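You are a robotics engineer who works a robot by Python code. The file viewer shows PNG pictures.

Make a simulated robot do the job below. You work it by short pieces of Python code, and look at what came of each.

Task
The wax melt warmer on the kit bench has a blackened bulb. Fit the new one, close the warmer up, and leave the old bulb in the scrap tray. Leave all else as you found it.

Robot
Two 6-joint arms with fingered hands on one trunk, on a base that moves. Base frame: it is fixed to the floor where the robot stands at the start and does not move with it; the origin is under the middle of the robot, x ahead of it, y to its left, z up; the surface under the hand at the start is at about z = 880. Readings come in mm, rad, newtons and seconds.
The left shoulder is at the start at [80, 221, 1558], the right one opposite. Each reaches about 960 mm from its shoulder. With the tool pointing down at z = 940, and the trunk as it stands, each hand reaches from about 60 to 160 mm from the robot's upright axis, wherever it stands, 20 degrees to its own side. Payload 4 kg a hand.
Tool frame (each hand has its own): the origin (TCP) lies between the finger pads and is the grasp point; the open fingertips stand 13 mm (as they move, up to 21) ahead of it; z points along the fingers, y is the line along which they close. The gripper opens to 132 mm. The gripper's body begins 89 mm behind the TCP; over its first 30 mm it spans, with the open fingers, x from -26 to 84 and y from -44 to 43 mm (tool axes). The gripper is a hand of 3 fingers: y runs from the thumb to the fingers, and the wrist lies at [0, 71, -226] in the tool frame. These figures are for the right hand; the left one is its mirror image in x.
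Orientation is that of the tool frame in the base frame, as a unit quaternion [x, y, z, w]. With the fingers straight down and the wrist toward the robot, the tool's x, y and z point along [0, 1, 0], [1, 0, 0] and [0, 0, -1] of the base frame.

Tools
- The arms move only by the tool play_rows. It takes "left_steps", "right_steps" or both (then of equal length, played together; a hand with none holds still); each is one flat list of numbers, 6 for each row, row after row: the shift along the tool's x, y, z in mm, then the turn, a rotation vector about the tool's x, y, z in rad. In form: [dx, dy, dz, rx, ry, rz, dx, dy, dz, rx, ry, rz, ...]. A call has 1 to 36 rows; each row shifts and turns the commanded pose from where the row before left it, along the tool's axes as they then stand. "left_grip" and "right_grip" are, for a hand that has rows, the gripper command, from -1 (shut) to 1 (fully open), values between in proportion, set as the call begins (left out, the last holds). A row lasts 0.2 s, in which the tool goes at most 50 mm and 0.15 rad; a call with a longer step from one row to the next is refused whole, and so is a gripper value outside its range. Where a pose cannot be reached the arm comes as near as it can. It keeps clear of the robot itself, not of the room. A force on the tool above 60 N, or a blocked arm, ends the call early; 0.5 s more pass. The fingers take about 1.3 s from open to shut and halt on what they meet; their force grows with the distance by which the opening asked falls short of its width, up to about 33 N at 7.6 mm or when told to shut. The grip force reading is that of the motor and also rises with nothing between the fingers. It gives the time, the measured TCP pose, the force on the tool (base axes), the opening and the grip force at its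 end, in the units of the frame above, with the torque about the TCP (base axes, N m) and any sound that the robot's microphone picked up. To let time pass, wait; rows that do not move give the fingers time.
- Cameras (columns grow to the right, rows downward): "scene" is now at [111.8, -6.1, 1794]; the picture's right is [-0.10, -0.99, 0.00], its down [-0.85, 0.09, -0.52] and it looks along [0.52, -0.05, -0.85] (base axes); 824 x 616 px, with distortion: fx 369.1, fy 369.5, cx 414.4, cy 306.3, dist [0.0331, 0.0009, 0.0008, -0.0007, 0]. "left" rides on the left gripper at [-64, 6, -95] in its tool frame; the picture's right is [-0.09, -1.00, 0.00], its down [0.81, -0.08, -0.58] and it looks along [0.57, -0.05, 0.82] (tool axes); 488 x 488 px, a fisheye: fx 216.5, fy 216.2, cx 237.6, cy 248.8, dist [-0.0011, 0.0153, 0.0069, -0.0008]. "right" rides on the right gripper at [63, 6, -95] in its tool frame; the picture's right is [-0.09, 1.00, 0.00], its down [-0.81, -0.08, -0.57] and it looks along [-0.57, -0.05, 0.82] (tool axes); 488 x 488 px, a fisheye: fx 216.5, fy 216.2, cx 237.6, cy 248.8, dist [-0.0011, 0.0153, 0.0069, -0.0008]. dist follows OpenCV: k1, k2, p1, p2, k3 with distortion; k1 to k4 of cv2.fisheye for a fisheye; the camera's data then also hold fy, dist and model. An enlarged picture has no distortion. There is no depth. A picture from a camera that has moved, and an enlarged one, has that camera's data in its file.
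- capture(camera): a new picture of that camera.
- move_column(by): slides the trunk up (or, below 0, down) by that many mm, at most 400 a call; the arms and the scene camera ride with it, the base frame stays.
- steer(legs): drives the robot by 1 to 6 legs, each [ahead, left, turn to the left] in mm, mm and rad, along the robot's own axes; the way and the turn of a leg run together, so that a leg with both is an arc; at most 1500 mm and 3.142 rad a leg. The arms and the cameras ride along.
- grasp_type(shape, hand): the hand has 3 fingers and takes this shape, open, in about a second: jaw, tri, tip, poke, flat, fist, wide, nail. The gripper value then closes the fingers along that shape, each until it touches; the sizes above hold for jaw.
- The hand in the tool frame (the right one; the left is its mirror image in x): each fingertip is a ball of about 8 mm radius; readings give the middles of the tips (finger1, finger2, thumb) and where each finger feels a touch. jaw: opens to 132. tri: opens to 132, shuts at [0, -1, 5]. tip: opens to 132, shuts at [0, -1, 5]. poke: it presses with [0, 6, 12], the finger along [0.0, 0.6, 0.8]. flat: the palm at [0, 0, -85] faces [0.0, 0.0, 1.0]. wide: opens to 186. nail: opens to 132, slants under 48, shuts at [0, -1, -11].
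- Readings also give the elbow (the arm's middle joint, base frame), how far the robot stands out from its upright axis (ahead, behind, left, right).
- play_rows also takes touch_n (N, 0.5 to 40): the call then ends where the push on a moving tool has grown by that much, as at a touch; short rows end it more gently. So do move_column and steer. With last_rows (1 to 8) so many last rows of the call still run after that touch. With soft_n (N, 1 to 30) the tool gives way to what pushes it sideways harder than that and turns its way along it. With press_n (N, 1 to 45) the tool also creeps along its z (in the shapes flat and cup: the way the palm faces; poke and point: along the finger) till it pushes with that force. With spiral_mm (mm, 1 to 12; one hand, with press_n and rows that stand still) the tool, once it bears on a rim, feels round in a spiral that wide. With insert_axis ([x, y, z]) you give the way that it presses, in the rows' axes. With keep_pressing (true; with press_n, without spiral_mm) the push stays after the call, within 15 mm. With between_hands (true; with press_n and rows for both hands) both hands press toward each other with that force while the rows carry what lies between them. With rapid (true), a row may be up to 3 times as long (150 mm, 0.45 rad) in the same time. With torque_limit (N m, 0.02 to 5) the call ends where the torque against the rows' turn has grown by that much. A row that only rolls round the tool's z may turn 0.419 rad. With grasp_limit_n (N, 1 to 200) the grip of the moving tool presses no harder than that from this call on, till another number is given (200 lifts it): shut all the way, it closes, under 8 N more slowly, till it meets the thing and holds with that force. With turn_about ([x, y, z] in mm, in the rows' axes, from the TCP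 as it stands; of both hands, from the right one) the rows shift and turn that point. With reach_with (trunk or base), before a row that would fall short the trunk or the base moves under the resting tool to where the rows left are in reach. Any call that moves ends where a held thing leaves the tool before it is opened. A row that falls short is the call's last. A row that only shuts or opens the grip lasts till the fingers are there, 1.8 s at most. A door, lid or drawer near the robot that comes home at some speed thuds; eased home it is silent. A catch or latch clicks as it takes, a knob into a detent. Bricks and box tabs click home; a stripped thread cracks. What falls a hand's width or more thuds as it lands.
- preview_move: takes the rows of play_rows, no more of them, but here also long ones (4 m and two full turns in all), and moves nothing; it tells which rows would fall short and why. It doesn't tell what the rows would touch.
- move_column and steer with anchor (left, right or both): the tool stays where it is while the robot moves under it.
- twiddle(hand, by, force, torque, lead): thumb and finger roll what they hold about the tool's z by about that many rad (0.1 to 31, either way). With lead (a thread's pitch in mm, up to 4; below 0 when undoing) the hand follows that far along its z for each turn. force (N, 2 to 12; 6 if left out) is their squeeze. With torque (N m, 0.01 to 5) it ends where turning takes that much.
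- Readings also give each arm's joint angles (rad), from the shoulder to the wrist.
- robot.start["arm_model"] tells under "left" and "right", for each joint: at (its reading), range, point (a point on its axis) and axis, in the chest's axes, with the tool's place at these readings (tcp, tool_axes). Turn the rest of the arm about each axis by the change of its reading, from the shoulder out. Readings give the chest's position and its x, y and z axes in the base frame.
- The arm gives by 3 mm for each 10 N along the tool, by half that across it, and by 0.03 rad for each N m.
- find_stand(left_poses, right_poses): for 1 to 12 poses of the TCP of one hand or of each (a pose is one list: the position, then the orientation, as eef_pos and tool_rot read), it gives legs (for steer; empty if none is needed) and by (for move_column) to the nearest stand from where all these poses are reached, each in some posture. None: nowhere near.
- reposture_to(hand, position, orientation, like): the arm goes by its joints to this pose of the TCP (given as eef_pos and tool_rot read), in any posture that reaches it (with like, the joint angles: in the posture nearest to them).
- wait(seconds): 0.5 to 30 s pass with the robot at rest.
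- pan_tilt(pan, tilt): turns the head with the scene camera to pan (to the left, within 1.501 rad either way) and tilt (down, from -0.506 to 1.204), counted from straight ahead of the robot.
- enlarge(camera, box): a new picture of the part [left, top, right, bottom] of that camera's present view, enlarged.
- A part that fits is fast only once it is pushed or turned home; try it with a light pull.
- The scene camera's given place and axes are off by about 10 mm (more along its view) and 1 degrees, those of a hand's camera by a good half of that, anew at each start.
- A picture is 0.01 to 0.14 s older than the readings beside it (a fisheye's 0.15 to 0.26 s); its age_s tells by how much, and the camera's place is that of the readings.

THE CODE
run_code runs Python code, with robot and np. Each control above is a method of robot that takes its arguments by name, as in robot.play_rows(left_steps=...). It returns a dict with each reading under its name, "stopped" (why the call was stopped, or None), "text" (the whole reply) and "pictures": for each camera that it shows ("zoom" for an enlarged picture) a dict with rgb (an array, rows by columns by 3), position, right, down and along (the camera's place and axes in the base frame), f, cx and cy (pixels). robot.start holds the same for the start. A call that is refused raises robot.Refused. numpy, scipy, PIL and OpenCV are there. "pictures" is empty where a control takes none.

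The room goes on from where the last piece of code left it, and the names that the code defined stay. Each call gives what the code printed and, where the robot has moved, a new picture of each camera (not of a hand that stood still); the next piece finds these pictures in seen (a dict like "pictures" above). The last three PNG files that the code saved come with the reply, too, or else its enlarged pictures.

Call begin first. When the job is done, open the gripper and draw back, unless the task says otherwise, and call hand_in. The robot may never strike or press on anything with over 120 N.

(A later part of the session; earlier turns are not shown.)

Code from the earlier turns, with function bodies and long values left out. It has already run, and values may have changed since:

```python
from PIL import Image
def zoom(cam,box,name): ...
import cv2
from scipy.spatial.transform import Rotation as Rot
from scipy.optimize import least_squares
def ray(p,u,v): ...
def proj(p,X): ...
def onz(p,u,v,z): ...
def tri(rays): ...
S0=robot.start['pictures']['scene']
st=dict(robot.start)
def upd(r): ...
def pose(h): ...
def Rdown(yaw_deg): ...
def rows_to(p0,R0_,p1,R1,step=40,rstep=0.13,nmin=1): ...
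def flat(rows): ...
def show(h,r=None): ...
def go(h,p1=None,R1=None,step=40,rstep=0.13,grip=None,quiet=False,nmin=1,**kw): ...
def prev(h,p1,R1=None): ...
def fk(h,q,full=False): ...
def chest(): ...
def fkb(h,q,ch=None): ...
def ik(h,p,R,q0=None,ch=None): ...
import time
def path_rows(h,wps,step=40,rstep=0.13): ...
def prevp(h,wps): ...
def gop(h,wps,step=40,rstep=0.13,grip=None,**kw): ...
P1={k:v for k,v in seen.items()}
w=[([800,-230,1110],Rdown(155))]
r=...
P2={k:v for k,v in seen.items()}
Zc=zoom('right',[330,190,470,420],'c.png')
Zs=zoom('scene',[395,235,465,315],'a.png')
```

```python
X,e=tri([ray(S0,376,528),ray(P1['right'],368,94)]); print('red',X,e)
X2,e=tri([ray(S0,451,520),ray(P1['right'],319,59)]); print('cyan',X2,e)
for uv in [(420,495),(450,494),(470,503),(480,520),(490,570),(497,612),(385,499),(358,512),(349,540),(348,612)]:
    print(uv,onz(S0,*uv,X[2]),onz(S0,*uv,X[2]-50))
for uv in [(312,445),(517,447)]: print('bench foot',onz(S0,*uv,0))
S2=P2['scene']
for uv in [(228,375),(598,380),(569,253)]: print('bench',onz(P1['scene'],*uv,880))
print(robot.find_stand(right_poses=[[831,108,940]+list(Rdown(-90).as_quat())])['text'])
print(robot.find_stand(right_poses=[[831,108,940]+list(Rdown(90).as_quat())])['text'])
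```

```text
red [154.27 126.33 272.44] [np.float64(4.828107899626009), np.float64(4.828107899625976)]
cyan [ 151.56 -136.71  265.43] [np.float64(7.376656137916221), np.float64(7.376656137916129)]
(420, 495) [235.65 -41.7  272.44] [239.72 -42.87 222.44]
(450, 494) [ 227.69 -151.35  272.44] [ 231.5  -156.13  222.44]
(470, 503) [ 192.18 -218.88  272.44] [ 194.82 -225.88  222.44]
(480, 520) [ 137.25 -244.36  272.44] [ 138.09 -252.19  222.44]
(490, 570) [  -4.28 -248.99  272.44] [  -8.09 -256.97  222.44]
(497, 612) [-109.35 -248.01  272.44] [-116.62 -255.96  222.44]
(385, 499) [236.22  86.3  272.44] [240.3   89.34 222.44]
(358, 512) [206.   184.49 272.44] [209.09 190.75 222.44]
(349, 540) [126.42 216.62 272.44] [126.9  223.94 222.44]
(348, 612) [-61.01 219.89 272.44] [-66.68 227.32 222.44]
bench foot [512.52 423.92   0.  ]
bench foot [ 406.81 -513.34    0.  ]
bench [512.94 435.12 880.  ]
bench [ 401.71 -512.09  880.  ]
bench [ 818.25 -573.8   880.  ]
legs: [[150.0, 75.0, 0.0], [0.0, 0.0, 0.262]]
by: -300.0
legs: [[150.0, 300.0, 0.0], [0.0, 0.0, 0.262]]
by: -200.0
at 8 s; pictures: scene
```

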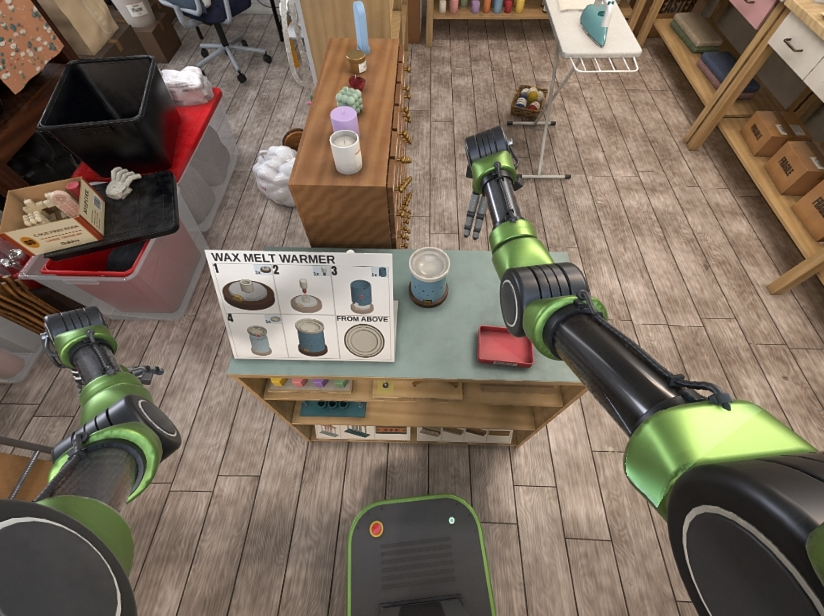

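```python
for uv in [(215,18),(300,64),(360,122),(400,180),(77,220),(190,275)]: print(onz(P1['right'],*uv,880))
SH=np.array([[507,6,880],[557,427,880],[716,418,1143],[654,-14,1145]],float)
uu,vv=np.meshgrid(np.linspace(0,1,60),np.linspace(0,1,30))
SHP=((1-vv)[...,None]*((1-uu)[...,None]*SH[0]+uu[...,None]*SH[1])+vv[...,None]*((1-uu)[...,None]*SH[3]+uu[...,None]*SH[2])).reshape(-1,3)
def segd(a,b,P):
    t=np.clip((P-a)@(b-a)/((b-a)@(b-a)),0,1); return np.linalg.norm(P-(a+t[:,None]*(b-a)),axis=1).min()
def clear(h,q,ch=None):
    P,M,pts=fkb(h,q,ch)
    s=1 if h=='right' else -1
    return np.array([segd(pts[3],pts[4],SHP),segd(pts[4],pts[5],SHP),segd(pts[5],pts[6],SHP),segd(pts[6],P-M[:,2]*90,SHP),np.linalg.norm(SHP-(P+M@np.array([s*64,6,-95])),axis=1).min()]).round(0)
def mkch(x,y,hd,z):
    Rz=Rot.from_euler('z',hd).as_matrix(); return np.array([x,y,z])+Rz@np.array([5,3,0]),Rz
for (x,y,hd,z) in [(155,-30,-0.115,1558),(155,-30,-0.115,1520),(150,-80,-0.115,1540),(150,-80,-0.25,1560)]:
    ch=mkch(x,y,hd,z); print('stand',x,y,hd,z)
    for nm,p in (('new',[831,108,938]),('newup',[831,108,1200]),('sock',[722,-112,945]),('tray',[525,-280,915])):
        for yaw in (-75,-90,-110,-130):
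            q,e=ik('left',p,Rdown(yaw),[0,.6,0,.9,.7,-1.5,1.6],ch)
            print('  ',nm,yaw,round(e,1),q,clear('left',q,ch))
```

```text
[ 420.67 -402.1   880.  ]
[ 432.34 -270.67  880.  ]
[ 455.92 -148.8   880.  ]
[487.77 -16.41 880.  ]
[ 816.91 -542.74  880.  ]
[ 846.92 -281.32  880.  ]
stand 155 -30 -0.115 1558
   new -75 1.6 [-0.12  0.89  0.    0.21 -0.6  -1.49 -0.9 ] [127. 101. 169. 169. 142.]
   new -90 0.0 [-0.13  0.7   0.    0.58 -0.67 -1.5  -1.2 ] [101.  66. 164. 165. 138.]
   new -110 0.0 [-0.14  0.57  0.    0.81  2.43  1.37  1.62] [104.  45. 145. 156. 137.]
   new -130 0.0 [-0.12  0.47  0.    0.97  2.47  1.19  1.29] [118.  34. 122. 148. 143.]
   newup -75 63.3 [-0.12  1.33  0.    0.03 -0.63 -1.94 -1.14] [308. 308. 326. 256. 224.]
   newup -90 22.9 [-0.13  0.66  0.    1.4  -0.8  -2.01 -1.75] [167. 167. 270. 212. 170.]
   newup -110 264.6 [-0.12  0.6   0.    1.74 -0.67 -1.85  3.  ] [188. 189. 310. 245. 271.]
   newup -130 208.0 [-0.06  0.54  0.    1.75 -0.38 -1.68  3.  ] [177. 177. 286. 228. 244.]
   sock -75 0.0 [-0.53  0.78  0.    0.46 -0.42 -1.8  -0.64] [140. 113. 146. 146. 139.]
   sock -90 0.0 [-0.55  0.68  0.    0.64 -0.54 -1.77 -0.89] [140. 110. 144. 144. 122.]
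   sock -110 0.0 [-0.58  0.57  0.    0.83  2.49  1.66  1.94] [149. 110. 139. 139. 104.]
   sock -130 0.0 [-0.58  0.48  0.    0.99  2.44  1.49  1.64] [159. 109. 131. 131.  93.]
   tray -75 7.3 [-0.97  0.86  0.    0.21 -0.14 -1.73 -0.2 ] [280. 278. 302. 276. 313.]
   tray -90 3.9 [-1.    0.85  0.    0.21 -0.29 -1.69 -0.4 ] [289. 289. 307. 278. 301.]
   tray -110 0.0 [-1.03  0.72  0.    0.47  2.67  1.71  2.43] [288. 287. 311. 281. 282.]
   tray -130 0.0 [-1.06  0.59  0.    0.71  2.53  1.65  2.11] [283. 283. 309. 281. 260.]
stand 155 -30 -0.115 1520
   new -75 0.0 [-0.12  0.72  0.    0.66 -0.61 -1.73 -1.06] [ 75.  54. 171. 171. 143.]
   new -90 0.0 [-0.13  0.63  0.    0.81 -0.67 -1.64 -1.3 ] [ 77.  39. 164. 165. 138.]
   new -110 0.0 [-0.14  0.53  0.    0.99  2.44  1.47  1.53] [ 91.  26. 145. 156. 137.]
   new -130 185.4 [ 0.23  0.2   0.    1.19  0.64 -0.45  3.  ] [161.   3.  51. 121. 194.]
   newup -75 68.0 [-0.12  1.39  0.    0.03 -0.64 -2.   -1.18] [297. 297. 331. 262. 230.]
   newup -90 36.7 [-0.14  0.68  0.    1.46 -0.85 -2.01 -1.83] [144. 144. 265. 211. 165.]
   newup -110 252.1 [-0.15  0.66  0.    1.76 -0.81 -1.96  3.  ] [170. 172. 311. 244. 272.]
   newup -130 199.8 [-0.11  0.61  0.    1.77 -0.53 -1.8   3.  ] [160. 160. 289. 230. 248.]
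   sock -75 0.0 [-0.53  0.69  0.    0.74 -0.44 -1.98 -0.73] [117.  94. 146. 146. 139.]
   sock -90 0.0 [-0.55  0.63  0.    0.85 -0.56 -1.9  -0.97] [125.  99. 144. 144. 122.]
   sock -110 0.0 [-0.58  0.54  0.    1.    2.48  1.76  1.86] [136. 103. 139. 139. 104.]
   sock -130 0.0 [-0.58  0.46  0.    1.14  2.45  1.59  1.56] [146. 105. 131. 131.  93.]
   tray -75 0.0 [-0.97  0.75  0.    0.55 -0.16 -1.97 -0.24] [259. 259. 308. 281. 318.]
   tray -90 0.0 [-1.    0.7   0.    0.63 -0.31 -1.96 -0.48] [265. 265. 310. 281. 304.]
   tray -110 0.0 [-1.03  0.63  0.    0.76  2.65  1.89  2.33] [268. 268. 311. 281. 282.]
   tray -130 0.0 [-1.06  0.54  0.    0.91  2.52  1.77  2.02] [268. 268. 309. 281. 260.]
stand 150 -80 -0.115 1540
   new -75 0.0 [-0.04  0.74  0.    0.57 -0.63 -1.62 -1.09] [ 89.  67. 171. 171. 143.]
   new -90 0.0 [-0.05  0.63  0.    0.75 -0.69 -1.54 -1.33] [ 86.  49. 164. 165. 138.]
   new -110 0.0 [-0.05  0.53  0.    0.94  2.44  1.37  1.49] [ 98.  34. 145. 156. 137.]
   new -130 168.0 [ 0.3   0.26  0.    1.1   0.59 -0.48  3.  ] [161.   4.  50. 120. 187.]
   newup -75 68.7 [-0.04  1.36  0.    0.03 -0.66 -1.93 -1.23] [304. 304. 331. 261. 230.]
   newup -90 18.3 [-0.05  0.68  0.    1.44 -0.81 -2.01 -1.85] [157. 157. 272. 213. 171.]
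   newup -110 246.0 [-0.04  0.61  0.    1.75 -0.66 -1.86  3.  ] [175. 176. 305. 240. 263.]
   newup -130 190.0 [ 0.01  0.56  0.    1.76 -0.39 -1.71  3.  ] [166. 166. 284. 225. 238.]
   sock -75 0.0 [-0.46  0.6   0.    0.84 -0.48 -1.95 -0.8 ] [128. 104. 146. 146. 139.]
   sock -90 0.0 [-0.48  0.54  0.    0.94 -0.59 -1.87 -1.04] [137. 109. 144. 144. 122.]
   sock -110 0.0 [-0.5   0.46  0.    1.08  2.47  1.71  1.8 ] [148. 114. 139. 139. 104.]
   sock -130 0.0 [-0.5   0.38  0.    1.2   2.45  1.52  1.5 ] [159. 114. 131. 131.  93.]
   tray -75 8.0 [-0.92  0.6   0.    0.73 -0.19 -2.01 -0.3 ] [264. 264. 311. 285. 320.]
   tray -90 0.1 [-0.95  0.53  0.    0.87 -0.35 -2.01 -0.56] [268. 268. 310. 281. 304.]
   tray -110 0.0 [-0.98  0.47  0.    0.97  2.62  1.91  2.26] [273. 273. 311. 281. 282.]
   tray -130 0.0 [-1.01  0.4   0.    1.08  2.51  1.77  1.96] [275. 275. 309. 281. 260.]
stand 150 -80 -0.25 1560
   new -75 0.0 [ 0.12  0.61  0.    0.74 -0.64 -1.65 -1.13] [ 81.  59. 171. 171. 143.]
   new -90 0.0 [ 0.11  0.53  0.    0.88 -0.69 -1.54 -1.36] [ 84.  46. 164. 165. 138.]
   new -110 0.0 [0.11 0.43 0.   1.03 2.44 1.36 1.48] [ 98.  34. 145. 156. 137.]
   new -130 159.9 [ 0.47  0.17  0.    1.18  0.57 -0.47  3.  ] [169.   3.  41. 111. 176.]
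   newup -75 50.4 [ 0.11  0.56  0.    1.53 -0.83 -2.01 -1.68] [147. 147. 259. 205. 158.]
   newup -90 17.6 [ 0.11  0.57  0.    1.56 -0.81 -2.01 -1.87] [153. 153. 271. 211. 171.]
   newup -110 241.7 [ 0.13  0.55  0.    1.81 -0.65 -1.88  3.  ] [174. 177. 312. 245. 267.]
   newup -130 185.7 [ 0.19  0.48  0.    1.83 -0.36 -1.71  3.  ] [165. 165. 286. 226. 238.]
   sock -75 0.0 [-0.33  0.49  0.    0.97 -0.48 -1.97 -0.81] [126. 103. 146. 146. 139.]
   sock -90 0.0 [-0.35  0.44  0.    1.05 -0.59 -1.87 -1.04] [136. 108. 144. 144. 122.]
   sock -110 0.0 [-0.37  0.36  0.    1.16  2.47  1.71  1.81] [148. 113. 139. 139. 104.]
   sock -130 0.0 [-0.37  0.28  0.    1.27  2.45  1.52  1.52] [160. 114. 131. 131.  93.]
   tray -75 9.8 [-0.81  0.5   0.    0.84 -0.17 -2.01 -0.27] [256. 256. 310. 285. 320.]
   tray -90 1.0 [-0.84  0.44  0.    0.94 -0.33 -2.01 -0.52] [262. 262. 310. 281. 303.]
   tray -110 0.0 [-0.88  0.39  0.    1.03  2.64  1.91  2.3 ] [268. 268. 311. 281. 282.]
   tray -130 0.0 [-0.91  0.32  0.    1.13  2.52  1.77  2.01] [270. 270. 309. 281. 260.]
at 8 s; pictures: none, as the robot has not moved
```

```python
nb=np.array([0.994,-0.112]); tb=np.array([0.112,0.994]); E0=np.array([465,0.])
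res=[]
t=time.time()
for h,ys,yaws in (('right',[-150,-75,0,75,150,250],[-45,-60,-75,-90,45,60,75,90]),('left',[-200,-100,0],[-45,-60,-75,45,60,75])):
  for s in ys:
    for dh in ((0,0.3,0.6) if h=='right' else (0,-0.3)):
        ext=150*abs(np.cos(dh))+150*abs(np.sin(dh))+110+35
        c=E0+tb*s-nb*ext
        for z in (1580,1500):
            ch=mkch(c[0],c[1],-0.112+dh,z)
            for yaw in yaws:
                sh=ch[0]+ch[1]@np.array([75,221 if h=='left' else -221,0])
                W=np.array([831,108,938])+Rdown(yaw).apply([0,71,-226])
                d=np.linalg.norm(W-sh)
                if d>712 or d<660: continue
                sg=(1 if yaw<0 else -1)*(1 if h=='right' else -1)
                q,e=ik(h,[831,108,938],Rdown(yaw),[0,.7,0,.6,.6*sg,-1.5,1.2*sg],ch)
                if e<0.5: res.append((clear(h,q,ch).min(),h,c.round(),dh,z,yaw,round(d),q))
res.sort(key=lambda x:-x[0])
for h in('right','left'):
    for x in [x for x in res if x[1]==h][:10]: print(x)
print(time.time()-t)
```

```text
(np.float64(83.0), 'right', array([142., 288.]), 0.6, 1580, -45, 707, array([ 0.62,  0.64,  0.  ,  0.62,  0.41, -1.83,  0.64]))
(np.float64(77.0), 'right', array([142., 288.]), 0.6, 1580, 45, 703, array([ 0.44,  0.62,  0.  ,  0.66, -0.46, -1.81, -0.73]))
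(np.float64(74.0), 'right', array([200., 282.]), 0, 1580, -90, 711, array([-0.08,  0.68,  0.  ,  0.54,  0.72, -1.33,  1.32]))
(np.float64(74.0), 'right', array([162., 286.]), 0.3, 1580, 75, 710, array([ 0.03,  0.67,  0.  ,  0.57, -0.63, -1.57, -1.04]))
(np.float64(73.0), 'right', array([130., 189.]), 0.6, 1580, -60, 700, array([ 0.46,  0.6 ,  0.  ,  0.7 ,  0.6 , -1.66,  1.01]))
(np.float64(73.0), 'right', array([162., 286.]), 0.3, 1580, -75, 705, array([ 0.27,  0.63,  0.  ,  0.63,  0.65, -1.55,  1.12]))
(np.float64(69.0), 'right', array([114.,  40.]), 0.6, 1580, -90, 702, array([ 0.21,  0.61,  0.  ,  0.67,  0.73, -1.18,  1.59]))
(np.float64(69.0), 'right', array([142., 288.]), 0.6, 1580, -60, 697, array([ 0.64,  0.57,  0.  ,  0.74,  0.53, -1.77,  0.88]))
(np.float64(68.0), 'right', array([122., 114.]), 0.6, 1580, -75, 698, array([ 0.34,  0.58,  0.  ,  0.72,  0.7 , -1.44,  1.31]))
(np.float64(68.0), 'right', array([130., 189.]), 0.6, 1580, 75, 701, array([ 0.23,  0.61,  0.  ,  0.68, -0.6 , -1.67, -0.99]))
(np.float64(81.0), 'left', array([ 112., -162.]), -0.3, 1580, -75, 710, array([ 0.46,  0.68,  0.  ,  0.55, -0.69, -1.44, -1.19]))
(np.float64(76.0), 'left', array([172.,  33.]), 0, 1580, 75, 712, array([-0.01,  0.69,  0.  ,  0.53,  0.7 , -1.39,  1.24]))
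(np.float64(76.0), 'left', array([134.,  37.]), -0.3, 1580, 60, 706, array([ 0.34,  0.65,  0.  ,  0.61,  0.62, -1.6 ,  1.03]))
(np.float64(73.0), 'left', array([123., -62.]), -0.3, 1580, -75, 704, array([ 0.29,  0.63,  0.  ,  0.64, -0.64, -1.58, -1.09]))
(np.float64(69.0), 'left', array([123., -62.]), -0.3, 1580, 75, 703, array([ 0.53,  0.63,  0.  ,  0.64,  0.64, -1.57,  1.09]))
(np.float64(65.0), 'left', array([ 149., -166.]), 0, 1500, -45, 712, array([ 0.13,  0.82,  0.  ,  0.53, -0.5 , -1.84, -0.82]))
(np.float64(61.0), 'left', array([ 112., -162.]), -0.3, 1500, 45, 708, array([ 0.65,  0.8 ,  0.  ,  0.57,  0.37, -1.97,  0.59]))
(np.float64(59.0), 'left', array([134.,  37.]), -0.3, 1580, 75, 692, array([ 0.35,  0.55,  0.  ,  0.77,  0.68, -1.51,  1.26]))
(np.float64(58.0), 'left', array([ 149., -166.]), 0, 1500, 60, 709, array([ 0.31,  0.8 ,  0.  ,  0.56,  0.52, -1.84,  0.87]))
(np.float64(58.0), 'left', array([161., -66.]), 0, 1500, -45, 707, array([-0.03,  0.79,  0.  ,  0.6 , -0.43, -1.95, -0.69]))
3.5944275856018066
at 8 s; pictures: none, as the robot has not moved
```

```python
r=gop('right',[([680,-480,1130],Rdown(130))])
q,e=ik('right',[640,-480,1130],Rdown(-115),[0.3,.5,0,1.4,.7,-1.6,2.0]); print(q,e)
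if e<1:
    r=upd(robot.reposture_to(hand='right',position=[640,-480,1130],orientation=list(Rdown(-115).as_quat()),like=[float(x) for x in q]))
    show('right'); print(st['right_joint angles'])
prevp('left',[([400,620,940],Rdown(-30)),([380,620,980],Rdown(-70)),([350,600,1100],Rdown(-90))])
```

```text
right pos [ 678.7 -481.7 1129.2] z [0.006, -0.004, -1.0] y [-0.645, 0.765, -0.007] F [0.8, 0.4, -0.7] T [0.01, 0.01, 0.03] gap 131.9 gf 0.1 stop None
[ 0.55  0.73  0.    1.09  0.72 -1.84  1.66] 2.394475250729227e-13
right pos [ 640.6 -479.4 1130.8] z [0.002, -0.002, -1.0] y [-0.424, -0.906, 0.002] F [0.5, 0.5, 0.6] T [0.02, -0.01, 0.01] gap 131.9 gf 0.0 stop None
[0.552, 0.724, 0.0, 1.117, 0.728, -1.847, 1.658]
12 every row is in reach
left fingertips at the last pose, as now bent (base frame): [[336.0, 526.0, 1095.0], [360.0, 526.0, 1095.0], [348.0, 675.0, 1096.0]]
at 16 s; pictures: scene, right
```

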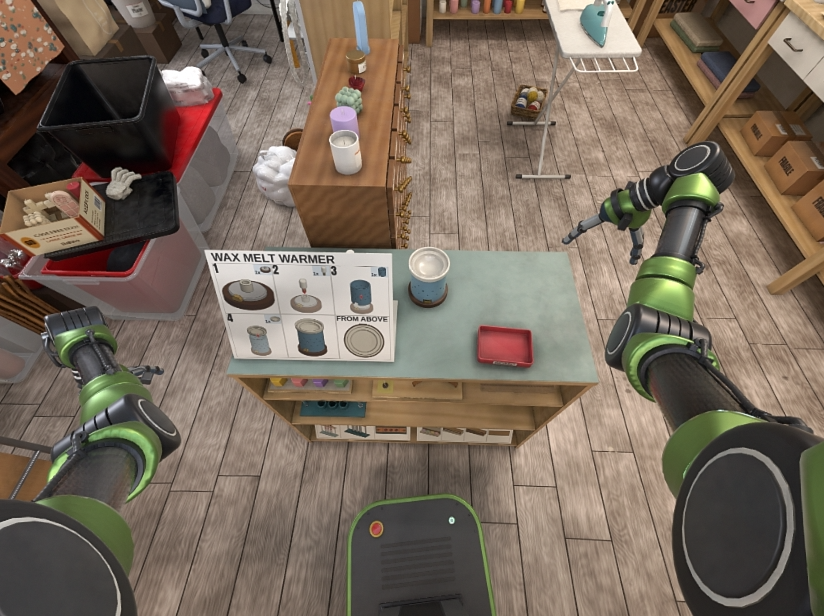

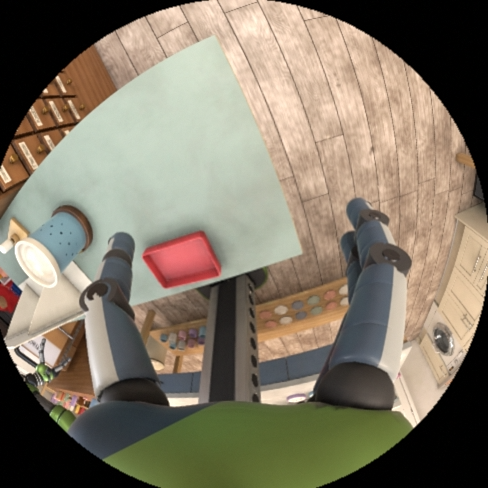

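```python
P3=dict(seen)
r=gop('left',[([400,620,940],Rdown(-30)),([380,620,980],Rdown(-70)),([330,600,1080],Rdown(-95))])
r=upd(robot.steer(legs=[[0,-30,-0.115],[145,0,0]]))
print(r['text'])
r=upd(robot.pan_tilt(pan=0.0,tilt=1.0))
```

```text
left pos [ 330.9  601.6 1079.8] z [-0.0, -0.002, -1.0] y [-0.086, -0.996, 0.002] F [0.5, 0.3, 0.0] T [-0.02, 0.0, -0.01] gap 131.9 gf 0.0 stop None
clock: 23.7
left_eef_pos: [535.0, 512.9, 1081.1]
left_tool_rot: [0.995, -0.101, 0.0, 0.0]
left_ft_force: [0.5, -0.7, -0.5]
left_torque: [0.01, 0.02, 0.01]
left_finger_gap: 131.9
left_finger_force: 0.1
left_shape: jaw
left_fingertips: [[-12.7, 73.6, 5.2], [12.3, 74.1, 5.3], [1.1, -74.5, 3.5]]
left_joint angles: [0.911, 0.087, 0.0, 1.948, -0.36, -1.429, -2.627]
left_elbow: [293.8, 214.0, 1188.3]
right_eef_pos: [715.2, -598.3, 1130.4]
right_tool_rot: [0.962, -0.273, 0.0, 0.0]
right_ft_force: [-0.4, -0.3, 0.6]
right_torque: [-0.03, 0.03, 0.0]
right_finger_gap: 131.9
right_finger_force: 0.1
right_shape: jaw
right_fingertips: [[12.7, 74.0, 4.7], [-11.7, 73.7, 5.9], [0.3, -74.6, 3.4]]
right_joint angles: [0.55, 0.73, 0.0, 1.107, 0.726, -1.845, 1.658]
right_elbow: [407.7, -445.8, 1305.6]
trunk travel left (down, up): [-811.0, 29.0]
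robot x, y, heading: [140.4, -43.2, -0.114]
stands out: [721.0, 290.0, 689.0, 610.0]
chest position: [140.6, -46.5, 1558.7]
chest axes: [[0.993, -0.1178, -0.0016], [0.1178, 0.993, 0.0003], [0.0015, -0.0005, 1.0]]
head pan, tilt: [-0.103, 1.016]
at 25 s; pictures: scene, right, left
```

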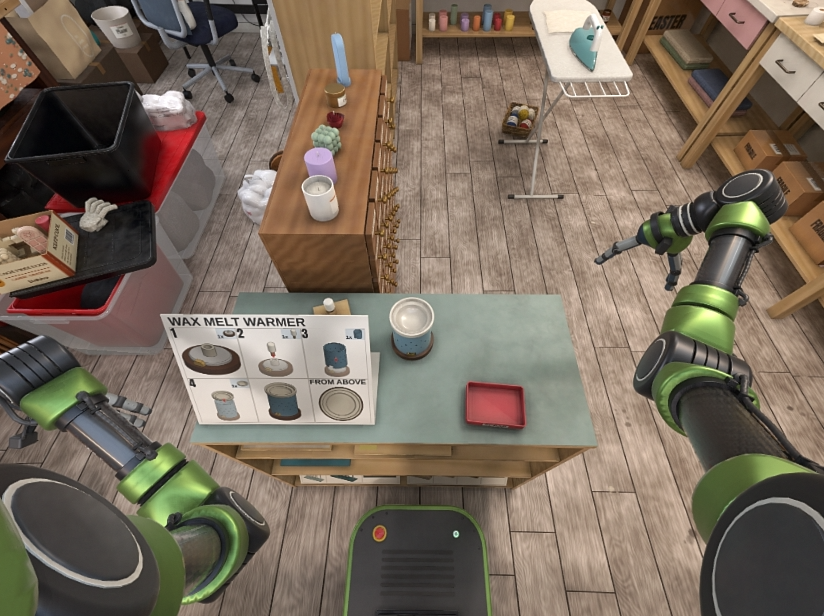

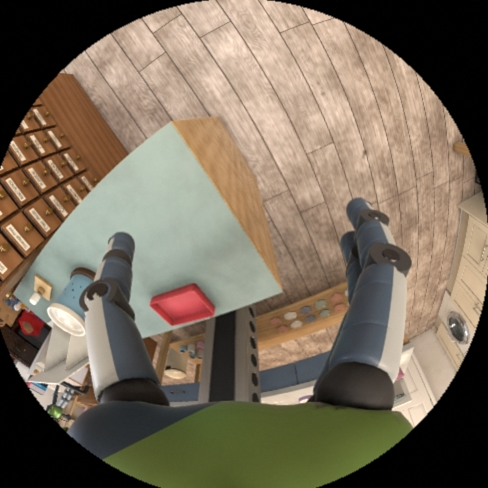

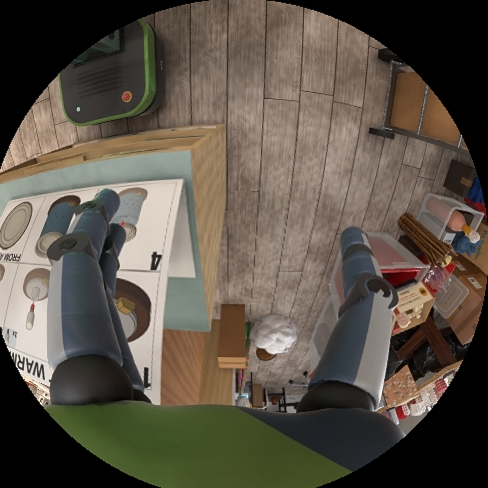

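```python
P4=dict(seen)
r=upd(robot.steer(legs=[[18,15,0]])); print(r['stopped'],st['robot x, y, heading'])
w=[([715,-330,1130],Rdown(-120)),([725,-140,1110],Rdown(-115))]
r=prevp('right',w)
if 'every row' in r['text']:
    r=gop('right',w)
    print(st['right_joint angles'],st['chest position'],clear('right',st['right_joint angles']))
```

```text
None [159.1, -32.9, -0.118]
10 every row is in reach
right fingertips at the last pose, as now bent (base frame): [[706.0, -212.0, 1105.0], [684.0, -202.0, 1105.0], [758.0, -72.0, 1106.0]]
right pos [ 724.3 -139.5 1113.4] z [-0.004, -0.001, -1.0] y [-0.427, -0.904, 0.003] F [0.7, 0.3, 0.7] T [0.01, 0.01, 0.0] gap 131.9 gf 0.0 stop None
[-0.237, 0.344, 0.0, 1.698, 0.578, -1.618, 2.286] [161.6, -32.2, 1558.0] [288. 256. 213. 155. 211.]
at 30 s; pictures: scene, right, left
```

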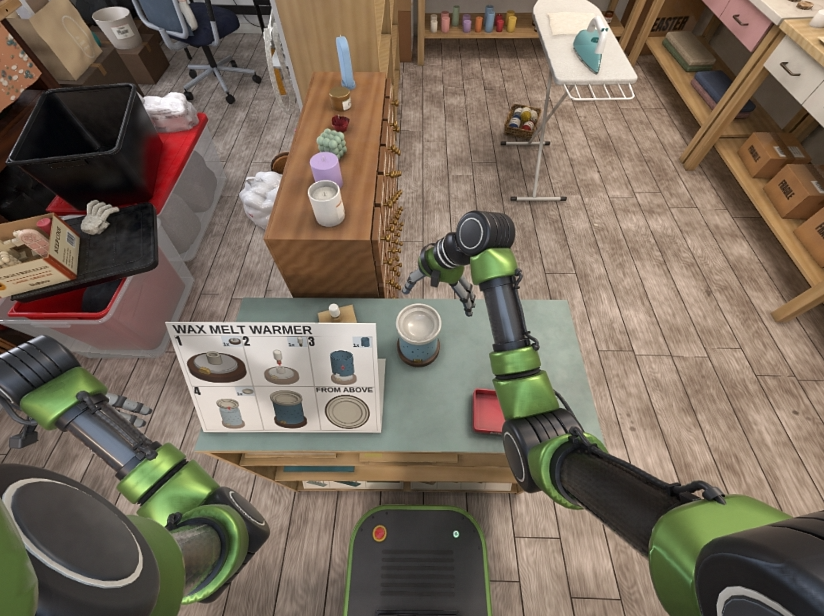

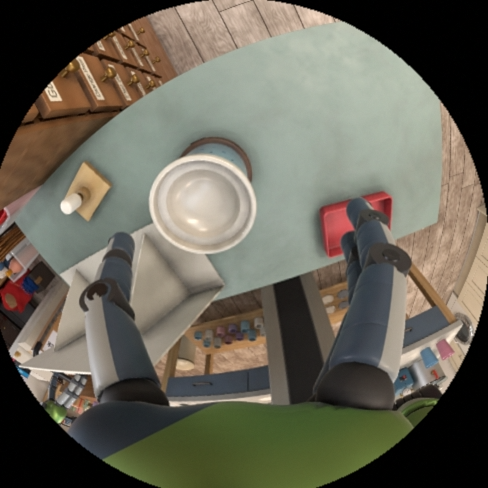

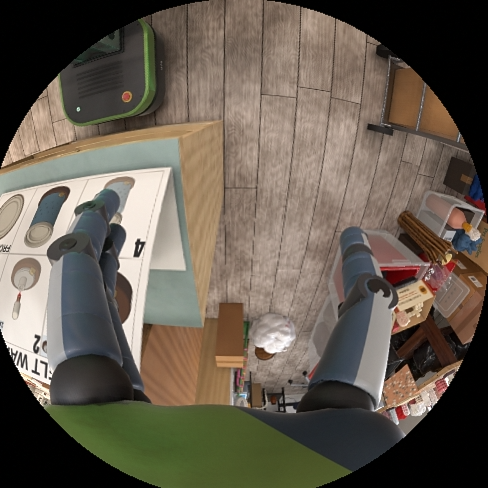

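```python
V=[]
def snap(h,X,half,name=None):
    r=upd(robot.capture(camera=h)); full=r['pictures'][h]
    u,v=proj(full,X)[0]
    n=full['rgb'].shape[1]; m=full['rgb'].shape[0]
    box=[int(max(0,u-half)),int(max(0,v-half)),int(min(n,u+half)),int(min(m,v+half))]
    z=robot.enlarge(camera=h,box=box)['pictures']['zoom']
    d=dict(full=full,z=z,pose=pose(h) if h!='scene' else None)
    if name: Image.fromarray(z['rgb']).save(name)
    return d
def mosaic(ims,name,cols=3,sz=None):
    h=max(i.shape[0] for i in ims); w=max(i.shape[1] for i in ims)
    rows=(len(ims)+cols-1)//cols
    M=np.zeros((rows*h,cols*w,3),np.uint8)
    for k,i in enumerate(ims): M[k//cols*h:k//cols*h+i.shape[0],k%cols*w:k%cols*w+i.shape[1]]=i
    Image.fromarray(M).save(name)
DC=np.array([725,-112,1000.])
V.append(snap('right',DC,85))
for p,yaw in (([725,-125,1070],-115),([680,-170,1080],-150),([760,-130,1090],-80),([800,-130,1060],-100)):
    go('right',p,Rdown(yaw),step=25); robot.wait(seconds=0.5)
    V.append(snap('right',DC,95))
mosaic([v['z']['rgb'] for v in V],'a.png')
mosaic([v['full']['rgb'] for v in V],'b.png')
```

```text
right pos [ 727.9 -125.1 1070.3] z [0.003, -0.003, -1.0] y [-0.418, -0.908, 0.001] F [0.0, -0.1, 0.9] T [-0.01, -0.02, 0.0] gap 131.9 gf 0.0 stop None
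right pos [ 681.8 -170.5 1077.6] z [0.002, 0.003, -1.0] y [-0.868, -0.496, -0.003] F [-0.7, -0.9, -0.7] T [-0.01, -0.03, 0.01] gap 131.9 gf 0.0 stop None
right pos [ 755.7 -127.3 1087.6] z [-0.004, -0.004, -1.0] y [0.177, -0.984, 0.004] F [-0.3, 0.8, -0.3] T [-0.06, 0.04, 0.0] gap 131.9 gf 0.0 stop None
right pos [ 799.8 -132.8 1059.2] z [-0.002, -0.002, -1.0] y [-0.169, -0.986, 0.002] F [-0.4, 0.1, -0.1] T [-0.03, -0.01, 0.0] gap 131.9 gf 0.0 stop None
at 38 s; pictures: scene, right, a.png, b.png
```

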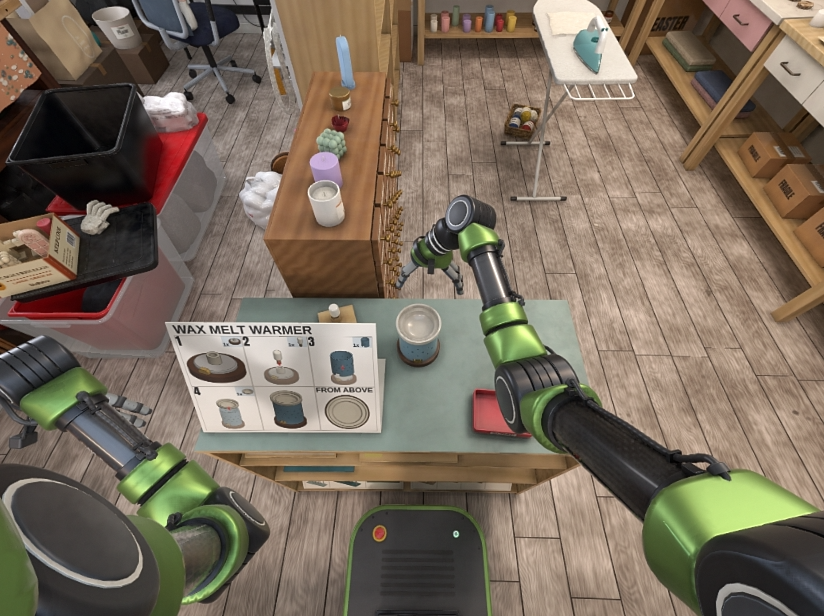

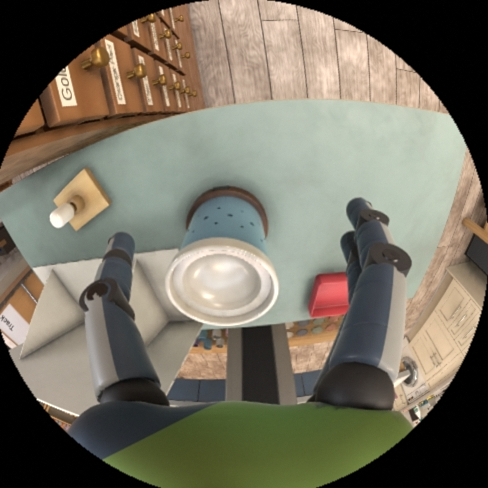

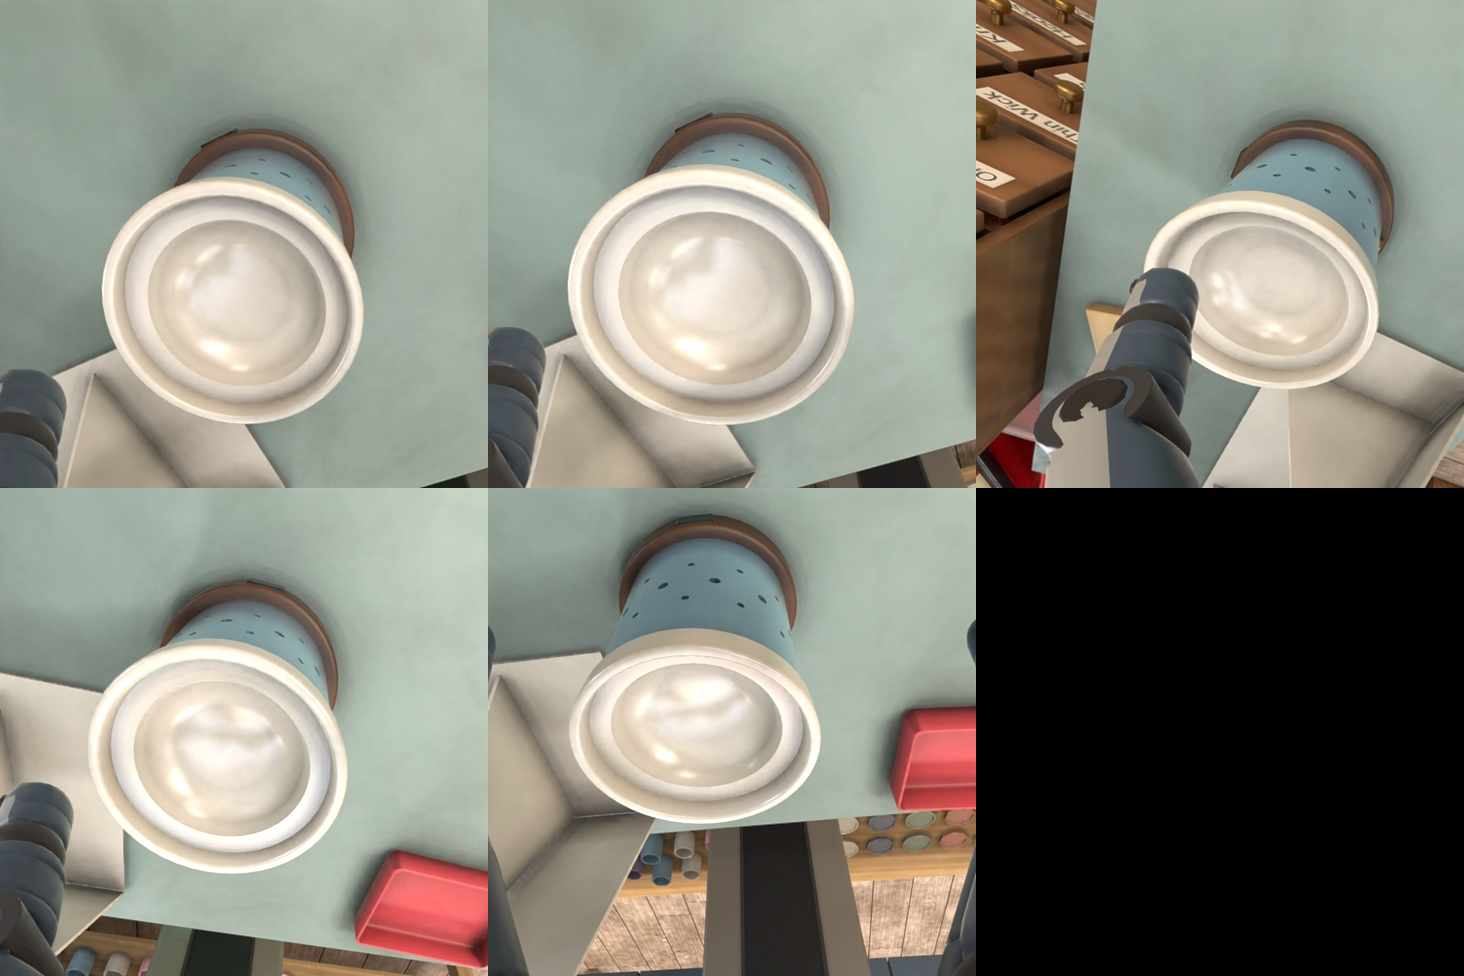

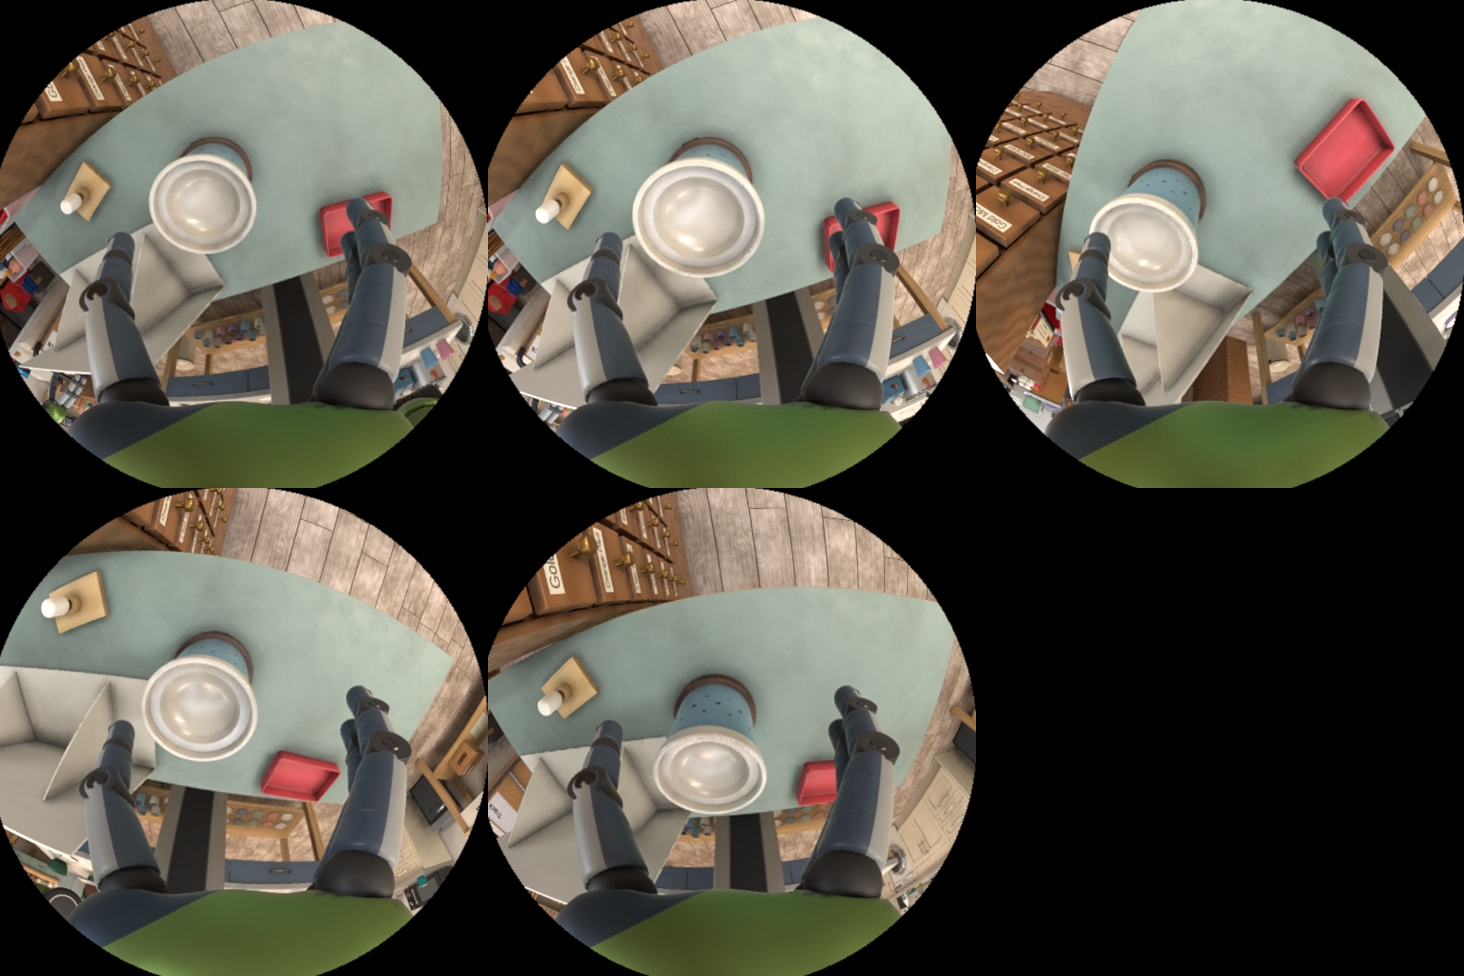

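```python
from scipy.ndimage import map_coordinates, gaussian_filter
def corr(p,ps,c):
    # camera correction c=[dx,dy,dz,rx,ry,rz] in tool frame
    P,R=ps; q=dict(p); dR=R*Rot.from_rotvec(c[3:])*R.inv()
    q['position']=np.array(p['position'])+R.apply(c[:3])
    for k in('right','down','along'): q[k]=dR.apply(np.array(p[k],float))
    return q
def cylres(o,w,cx,cy,r,zb,zt):
    a=w[:2]/w[2]; b=o[:2]-a*o[2]-np.array([cx,cy])
    z=np.clip(-(a@b)/(a@a),zb,zt); return np.linalg.norm(a*z+b)-r
pts=[[(103,292),(215,177),(363,305),(245,422)],[(80,290),(212,165),(366,298),(234,423)],[(169,255),(269,191),(403,315),(306,388)],[(89,257),(205,153),(347,280),(235,385)],[(82,240),(205,141),(333,250),(212,334)]]
def fit(pts,x0,prior=True):
    def f(x):
        out=[]
        for v,pp in zip(V,pts):
            q=corr(v['z'],v['pose'],x[5:])
            for u in pp: out.append(cylres(*ray(q,*u),*x[:5]))
        return np.r_[out,x[5:8]/4*0.7,x[8:]/0.008*0.7]
    return least_squares(f,x0,loss='soft_l1',f_scale=0.7)
s=fit(pts,np.r_[725,-112,55,995,1008,np.zeros(6)])
print(s.x[:8],s.x[8:]*1000,s.fun)
def sil(q,cx,cy,r,zb,zt,n=72):
    a=np.linspace(0,2*np.pi,240,endpoint=False)
    P=np.concatenate([np.c_[cx+r*np.cos(a),cy+r*np.sin(a),np.full_like(a,z)] for z in(zb,zt)])
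    H=cv2.convexHull(proj(q,P).astype(np.float32))[:,0]
    return H
ims=[];pts2=[]
for v in V:
    q=corr(v['z'],v['pose'],s.x[5:]); H=sil(q,*s.x[:5]); c=H.mean(0)
    im=v['z']['rgb'].astype(float); g=gaussian_filter(im[...,0]-0.6*im[...,1],0.8)
    pp=[]; o=v['z']['rgb'].copy()
    for h in H[::6]:
        n=(h-c)/np.linalg.norm(h-c); ts=np.arange(-6,6.01,.25); L=h+ts[:,None]*n
        pr=map_coordinates(g,[L[:,1],L[:,0]],order=1); d=-np.gradient(pr); k=d.argmax()
        if d[k]>1.5 and 0<k<len(ts)-1: pp.append(tuple(L[k])); cv2.circle(o,tuple(np.round(L[k]).astype(int)),2,(255,0,0),-1)
    pts2.append(pp); ims.append(o)
s=fit(pts2,s.x); print(s.x[:8],s.x[8:]*1000,np.std(s.fun))
CR=s.x[5:].copy()
for v,o in zip(V,ims):
    q=corr(v['z'],v['pose'],CR); cv2.polylines(o,[np.round(sil(q,*s.x[:5])).astype(np.int32)],True,(0,0,255),1)
mosaic(ims,'a.png')
```

```text
[ 721.2   -97.03   54.63 1001.83 1012.39    2.17    1.49   -0.04] [-2.15 -4.17 -1.76] [-0.92  0.16  0.59 -1.48  0.16 -0.37  0.77  0.08  0.75 -0.42  0.    0.7
  0.19 -0.61 -0.37  0.24  0.13  0.55 -0.38 -0.39  0.38  0.26 -0.01 -0.19
 -0.36 -0.15]
[ 721.34  -96.45   54.01 1002.79 1016.37    3.28    0.74   -0.76] [  0.33 -14.09  -7.01] 0.48466244828103666
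at 38 s; pictures: a.png
```

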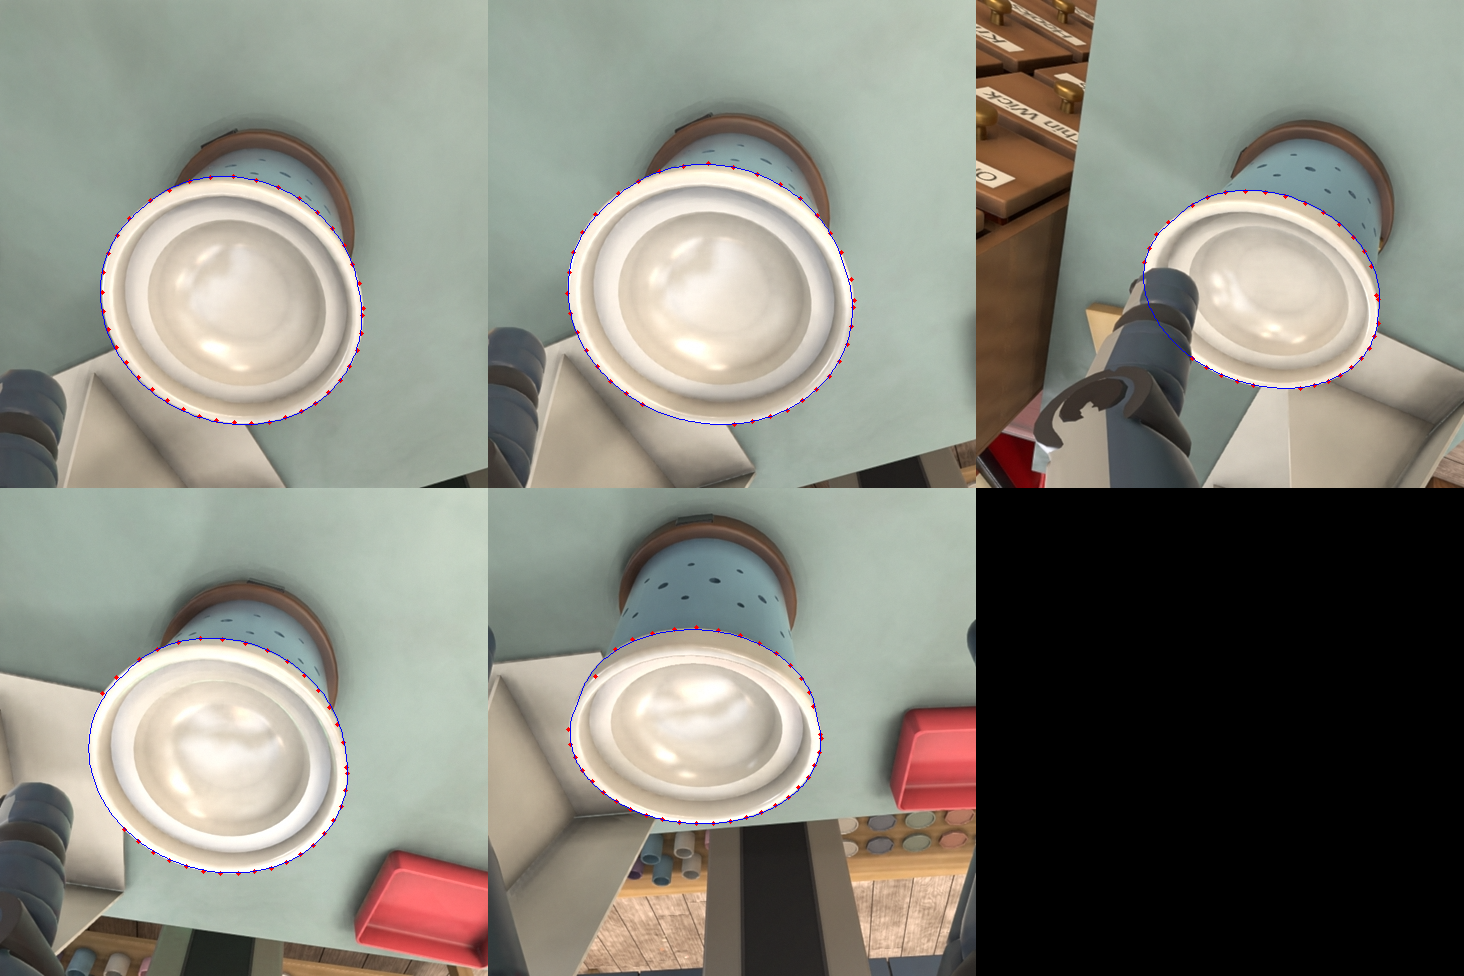

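```python
def grip(h,g,n=1,**kw):
    r=upd(robot.play_rows(**{h+'_steps':[0.]*6*n,h+'_grip':g},**kw))
    print('gap',st[h+'_finger_gap'],'gf',st[h+'_finger_force'],'tips',st[h+'_fingertips'],'F',st[h+'_ft_force'],'T',st[h+'_torque'],r['stopped'],[l for l in r['text'].split('\n') if 'touch' in l or 'sound' in l or 'feel' in l])
    return r
def goto(h,p,R,tol=0.8,**kw):
    r=go(h,p,R,quiet=True,**kw)
    for i in range(2):
        P,Q=pose(h)
        if r['stopped'] or (np.linalg.norm(P-p)<tol and (Q.inv()*R).magnitude()<0.004): break
        k={a:b for a,b in kw.items() if a!='grip'}
        r=go(h,p,R,quiet=True,**k)
    show(h); return r
WC=np.array([721.2,-96.7])
RW=Rdown(-105)
goto('right',[*WC,1060],RW,step=25)
grip('right',0.65); grip('right',0.5); grip('right',1)
goto('right',[*WC,1035],RW,step=15)
print(clear('right',st['right_joint angles']))
```

```text
right pos [ 721.   -96.1 1060.9] z [0.002, 0.002, -1.0] y [-0.258, -0.966, -0.002] F [-0.1, 0.6, -0.1] T [-0.01, 0.01, 0.0] gap 131.9 gf 0.1 stop None
gap 110.2 gf 0.0 tips [[12.2, 61.8, 5.8], [-12.4, 62.7, 5.9], [-0.6, -62.9, 4.8]] F [0.7, 0.0, -0.2] T [0.01, 0.01, -0.02] None []
gap 97.9 gf 0.1 tips [[12.5, 56.6, 5.2], [-12.4, 57.0, 5.2], [0.1, -58.1, 4.3]] F [-0.1, 0.5, -0.2] T [-0.01, 0.01, 0.0] None []
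gap 132.2 gf 0.0 tips [[11.3, 73.9, 4.7], [-12.0, 73.7, 5.4], [0.4, -74.9, 4.5]] F [0.1, 1.1, -0.5] T [0.01, 0.01, -0.02] None []
right pos [ 721.4  -97.  1035.3] z [-0.002, 0.0, -1.0] y [-0.258, -0.966, 0.0] F [-0.4, -0.1, 0.4] T [0.01, -0.02, -0.02] gap 132.3 gf 0.0 stop None
[270. 193. 138. 106. 162.]
at 46 s; pictures: scene, right
```

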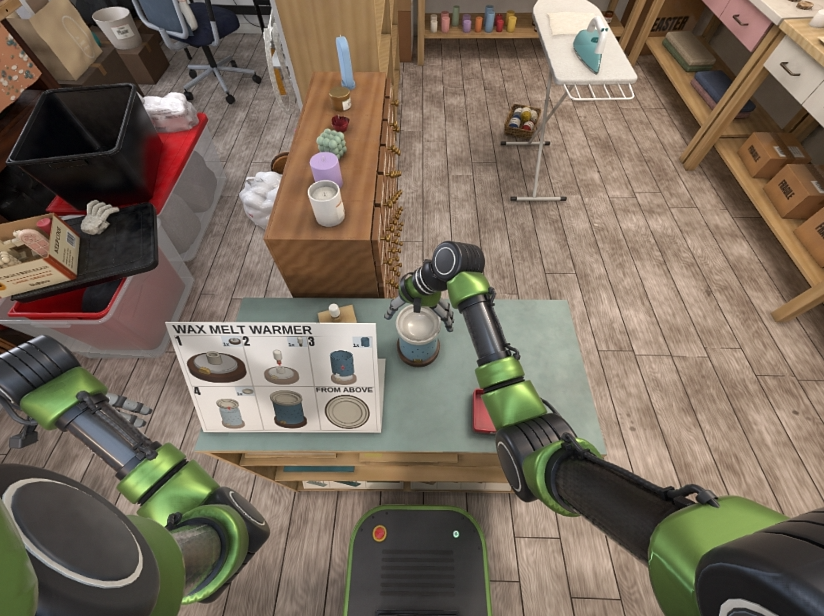

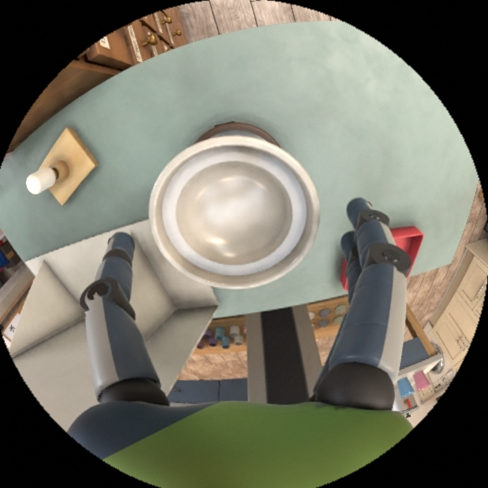

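```python
goto('right',[*WC,1011],RW,step=8,touch_n=4)
robot.wait(seconds=0.5)
def overlay(h,name,cyls=[],box=[80,120,410,400],C=None,extra=[]):
    z=robot.enlarge(camera=h,box=box)['pictures']['zoom']
    C=(CR if h=='right' else CL) if C is None else C
    q=corr(z,pose(h),C); o=z['rgb'].copy(); P,R=pose(h)
    for t in st[h+'_fingertips']:
        X=P+R.apply(t); u=proj(q,X)[0]; rr=8*q['f']/((X-q['position'])@q['along'])
        cv2.circle(o,tuple(np.round(u).astype(int)),int(round(rr)),(255,255,0),1)
    for c in cyls: cv2.polylines(o,[np.round(sil(q,*c)).astype(np.int32)],True,(0,0,255),1)
    for X in extra: cv2.circle(o,tuple(np.round(proj(q,X)[0]).astype(int)),2,(255,0,0),-1)
    if name: Image.fromarray(o).save(name)
    return q,o
CL=np.zeros(6)
q,o=overlay('right','a.png',[(721.3,-96.5,54,1002.8,1016)],box=[90,120,400,400])
zoom('scene',[375,270,475,375],'b.png');
```

```text
right pos [ 721.   -97.5 1010.5] z [0.002, -0.002, -1.0] y [-0.256, -0.967, 0.002] F [-1.2, 0.7, 0.2] T [0.0, 0.01, -0.01] gap 132.3 gf 0.1 stop None
at 49 s; pictures: scene, right, a.png, b.png
```

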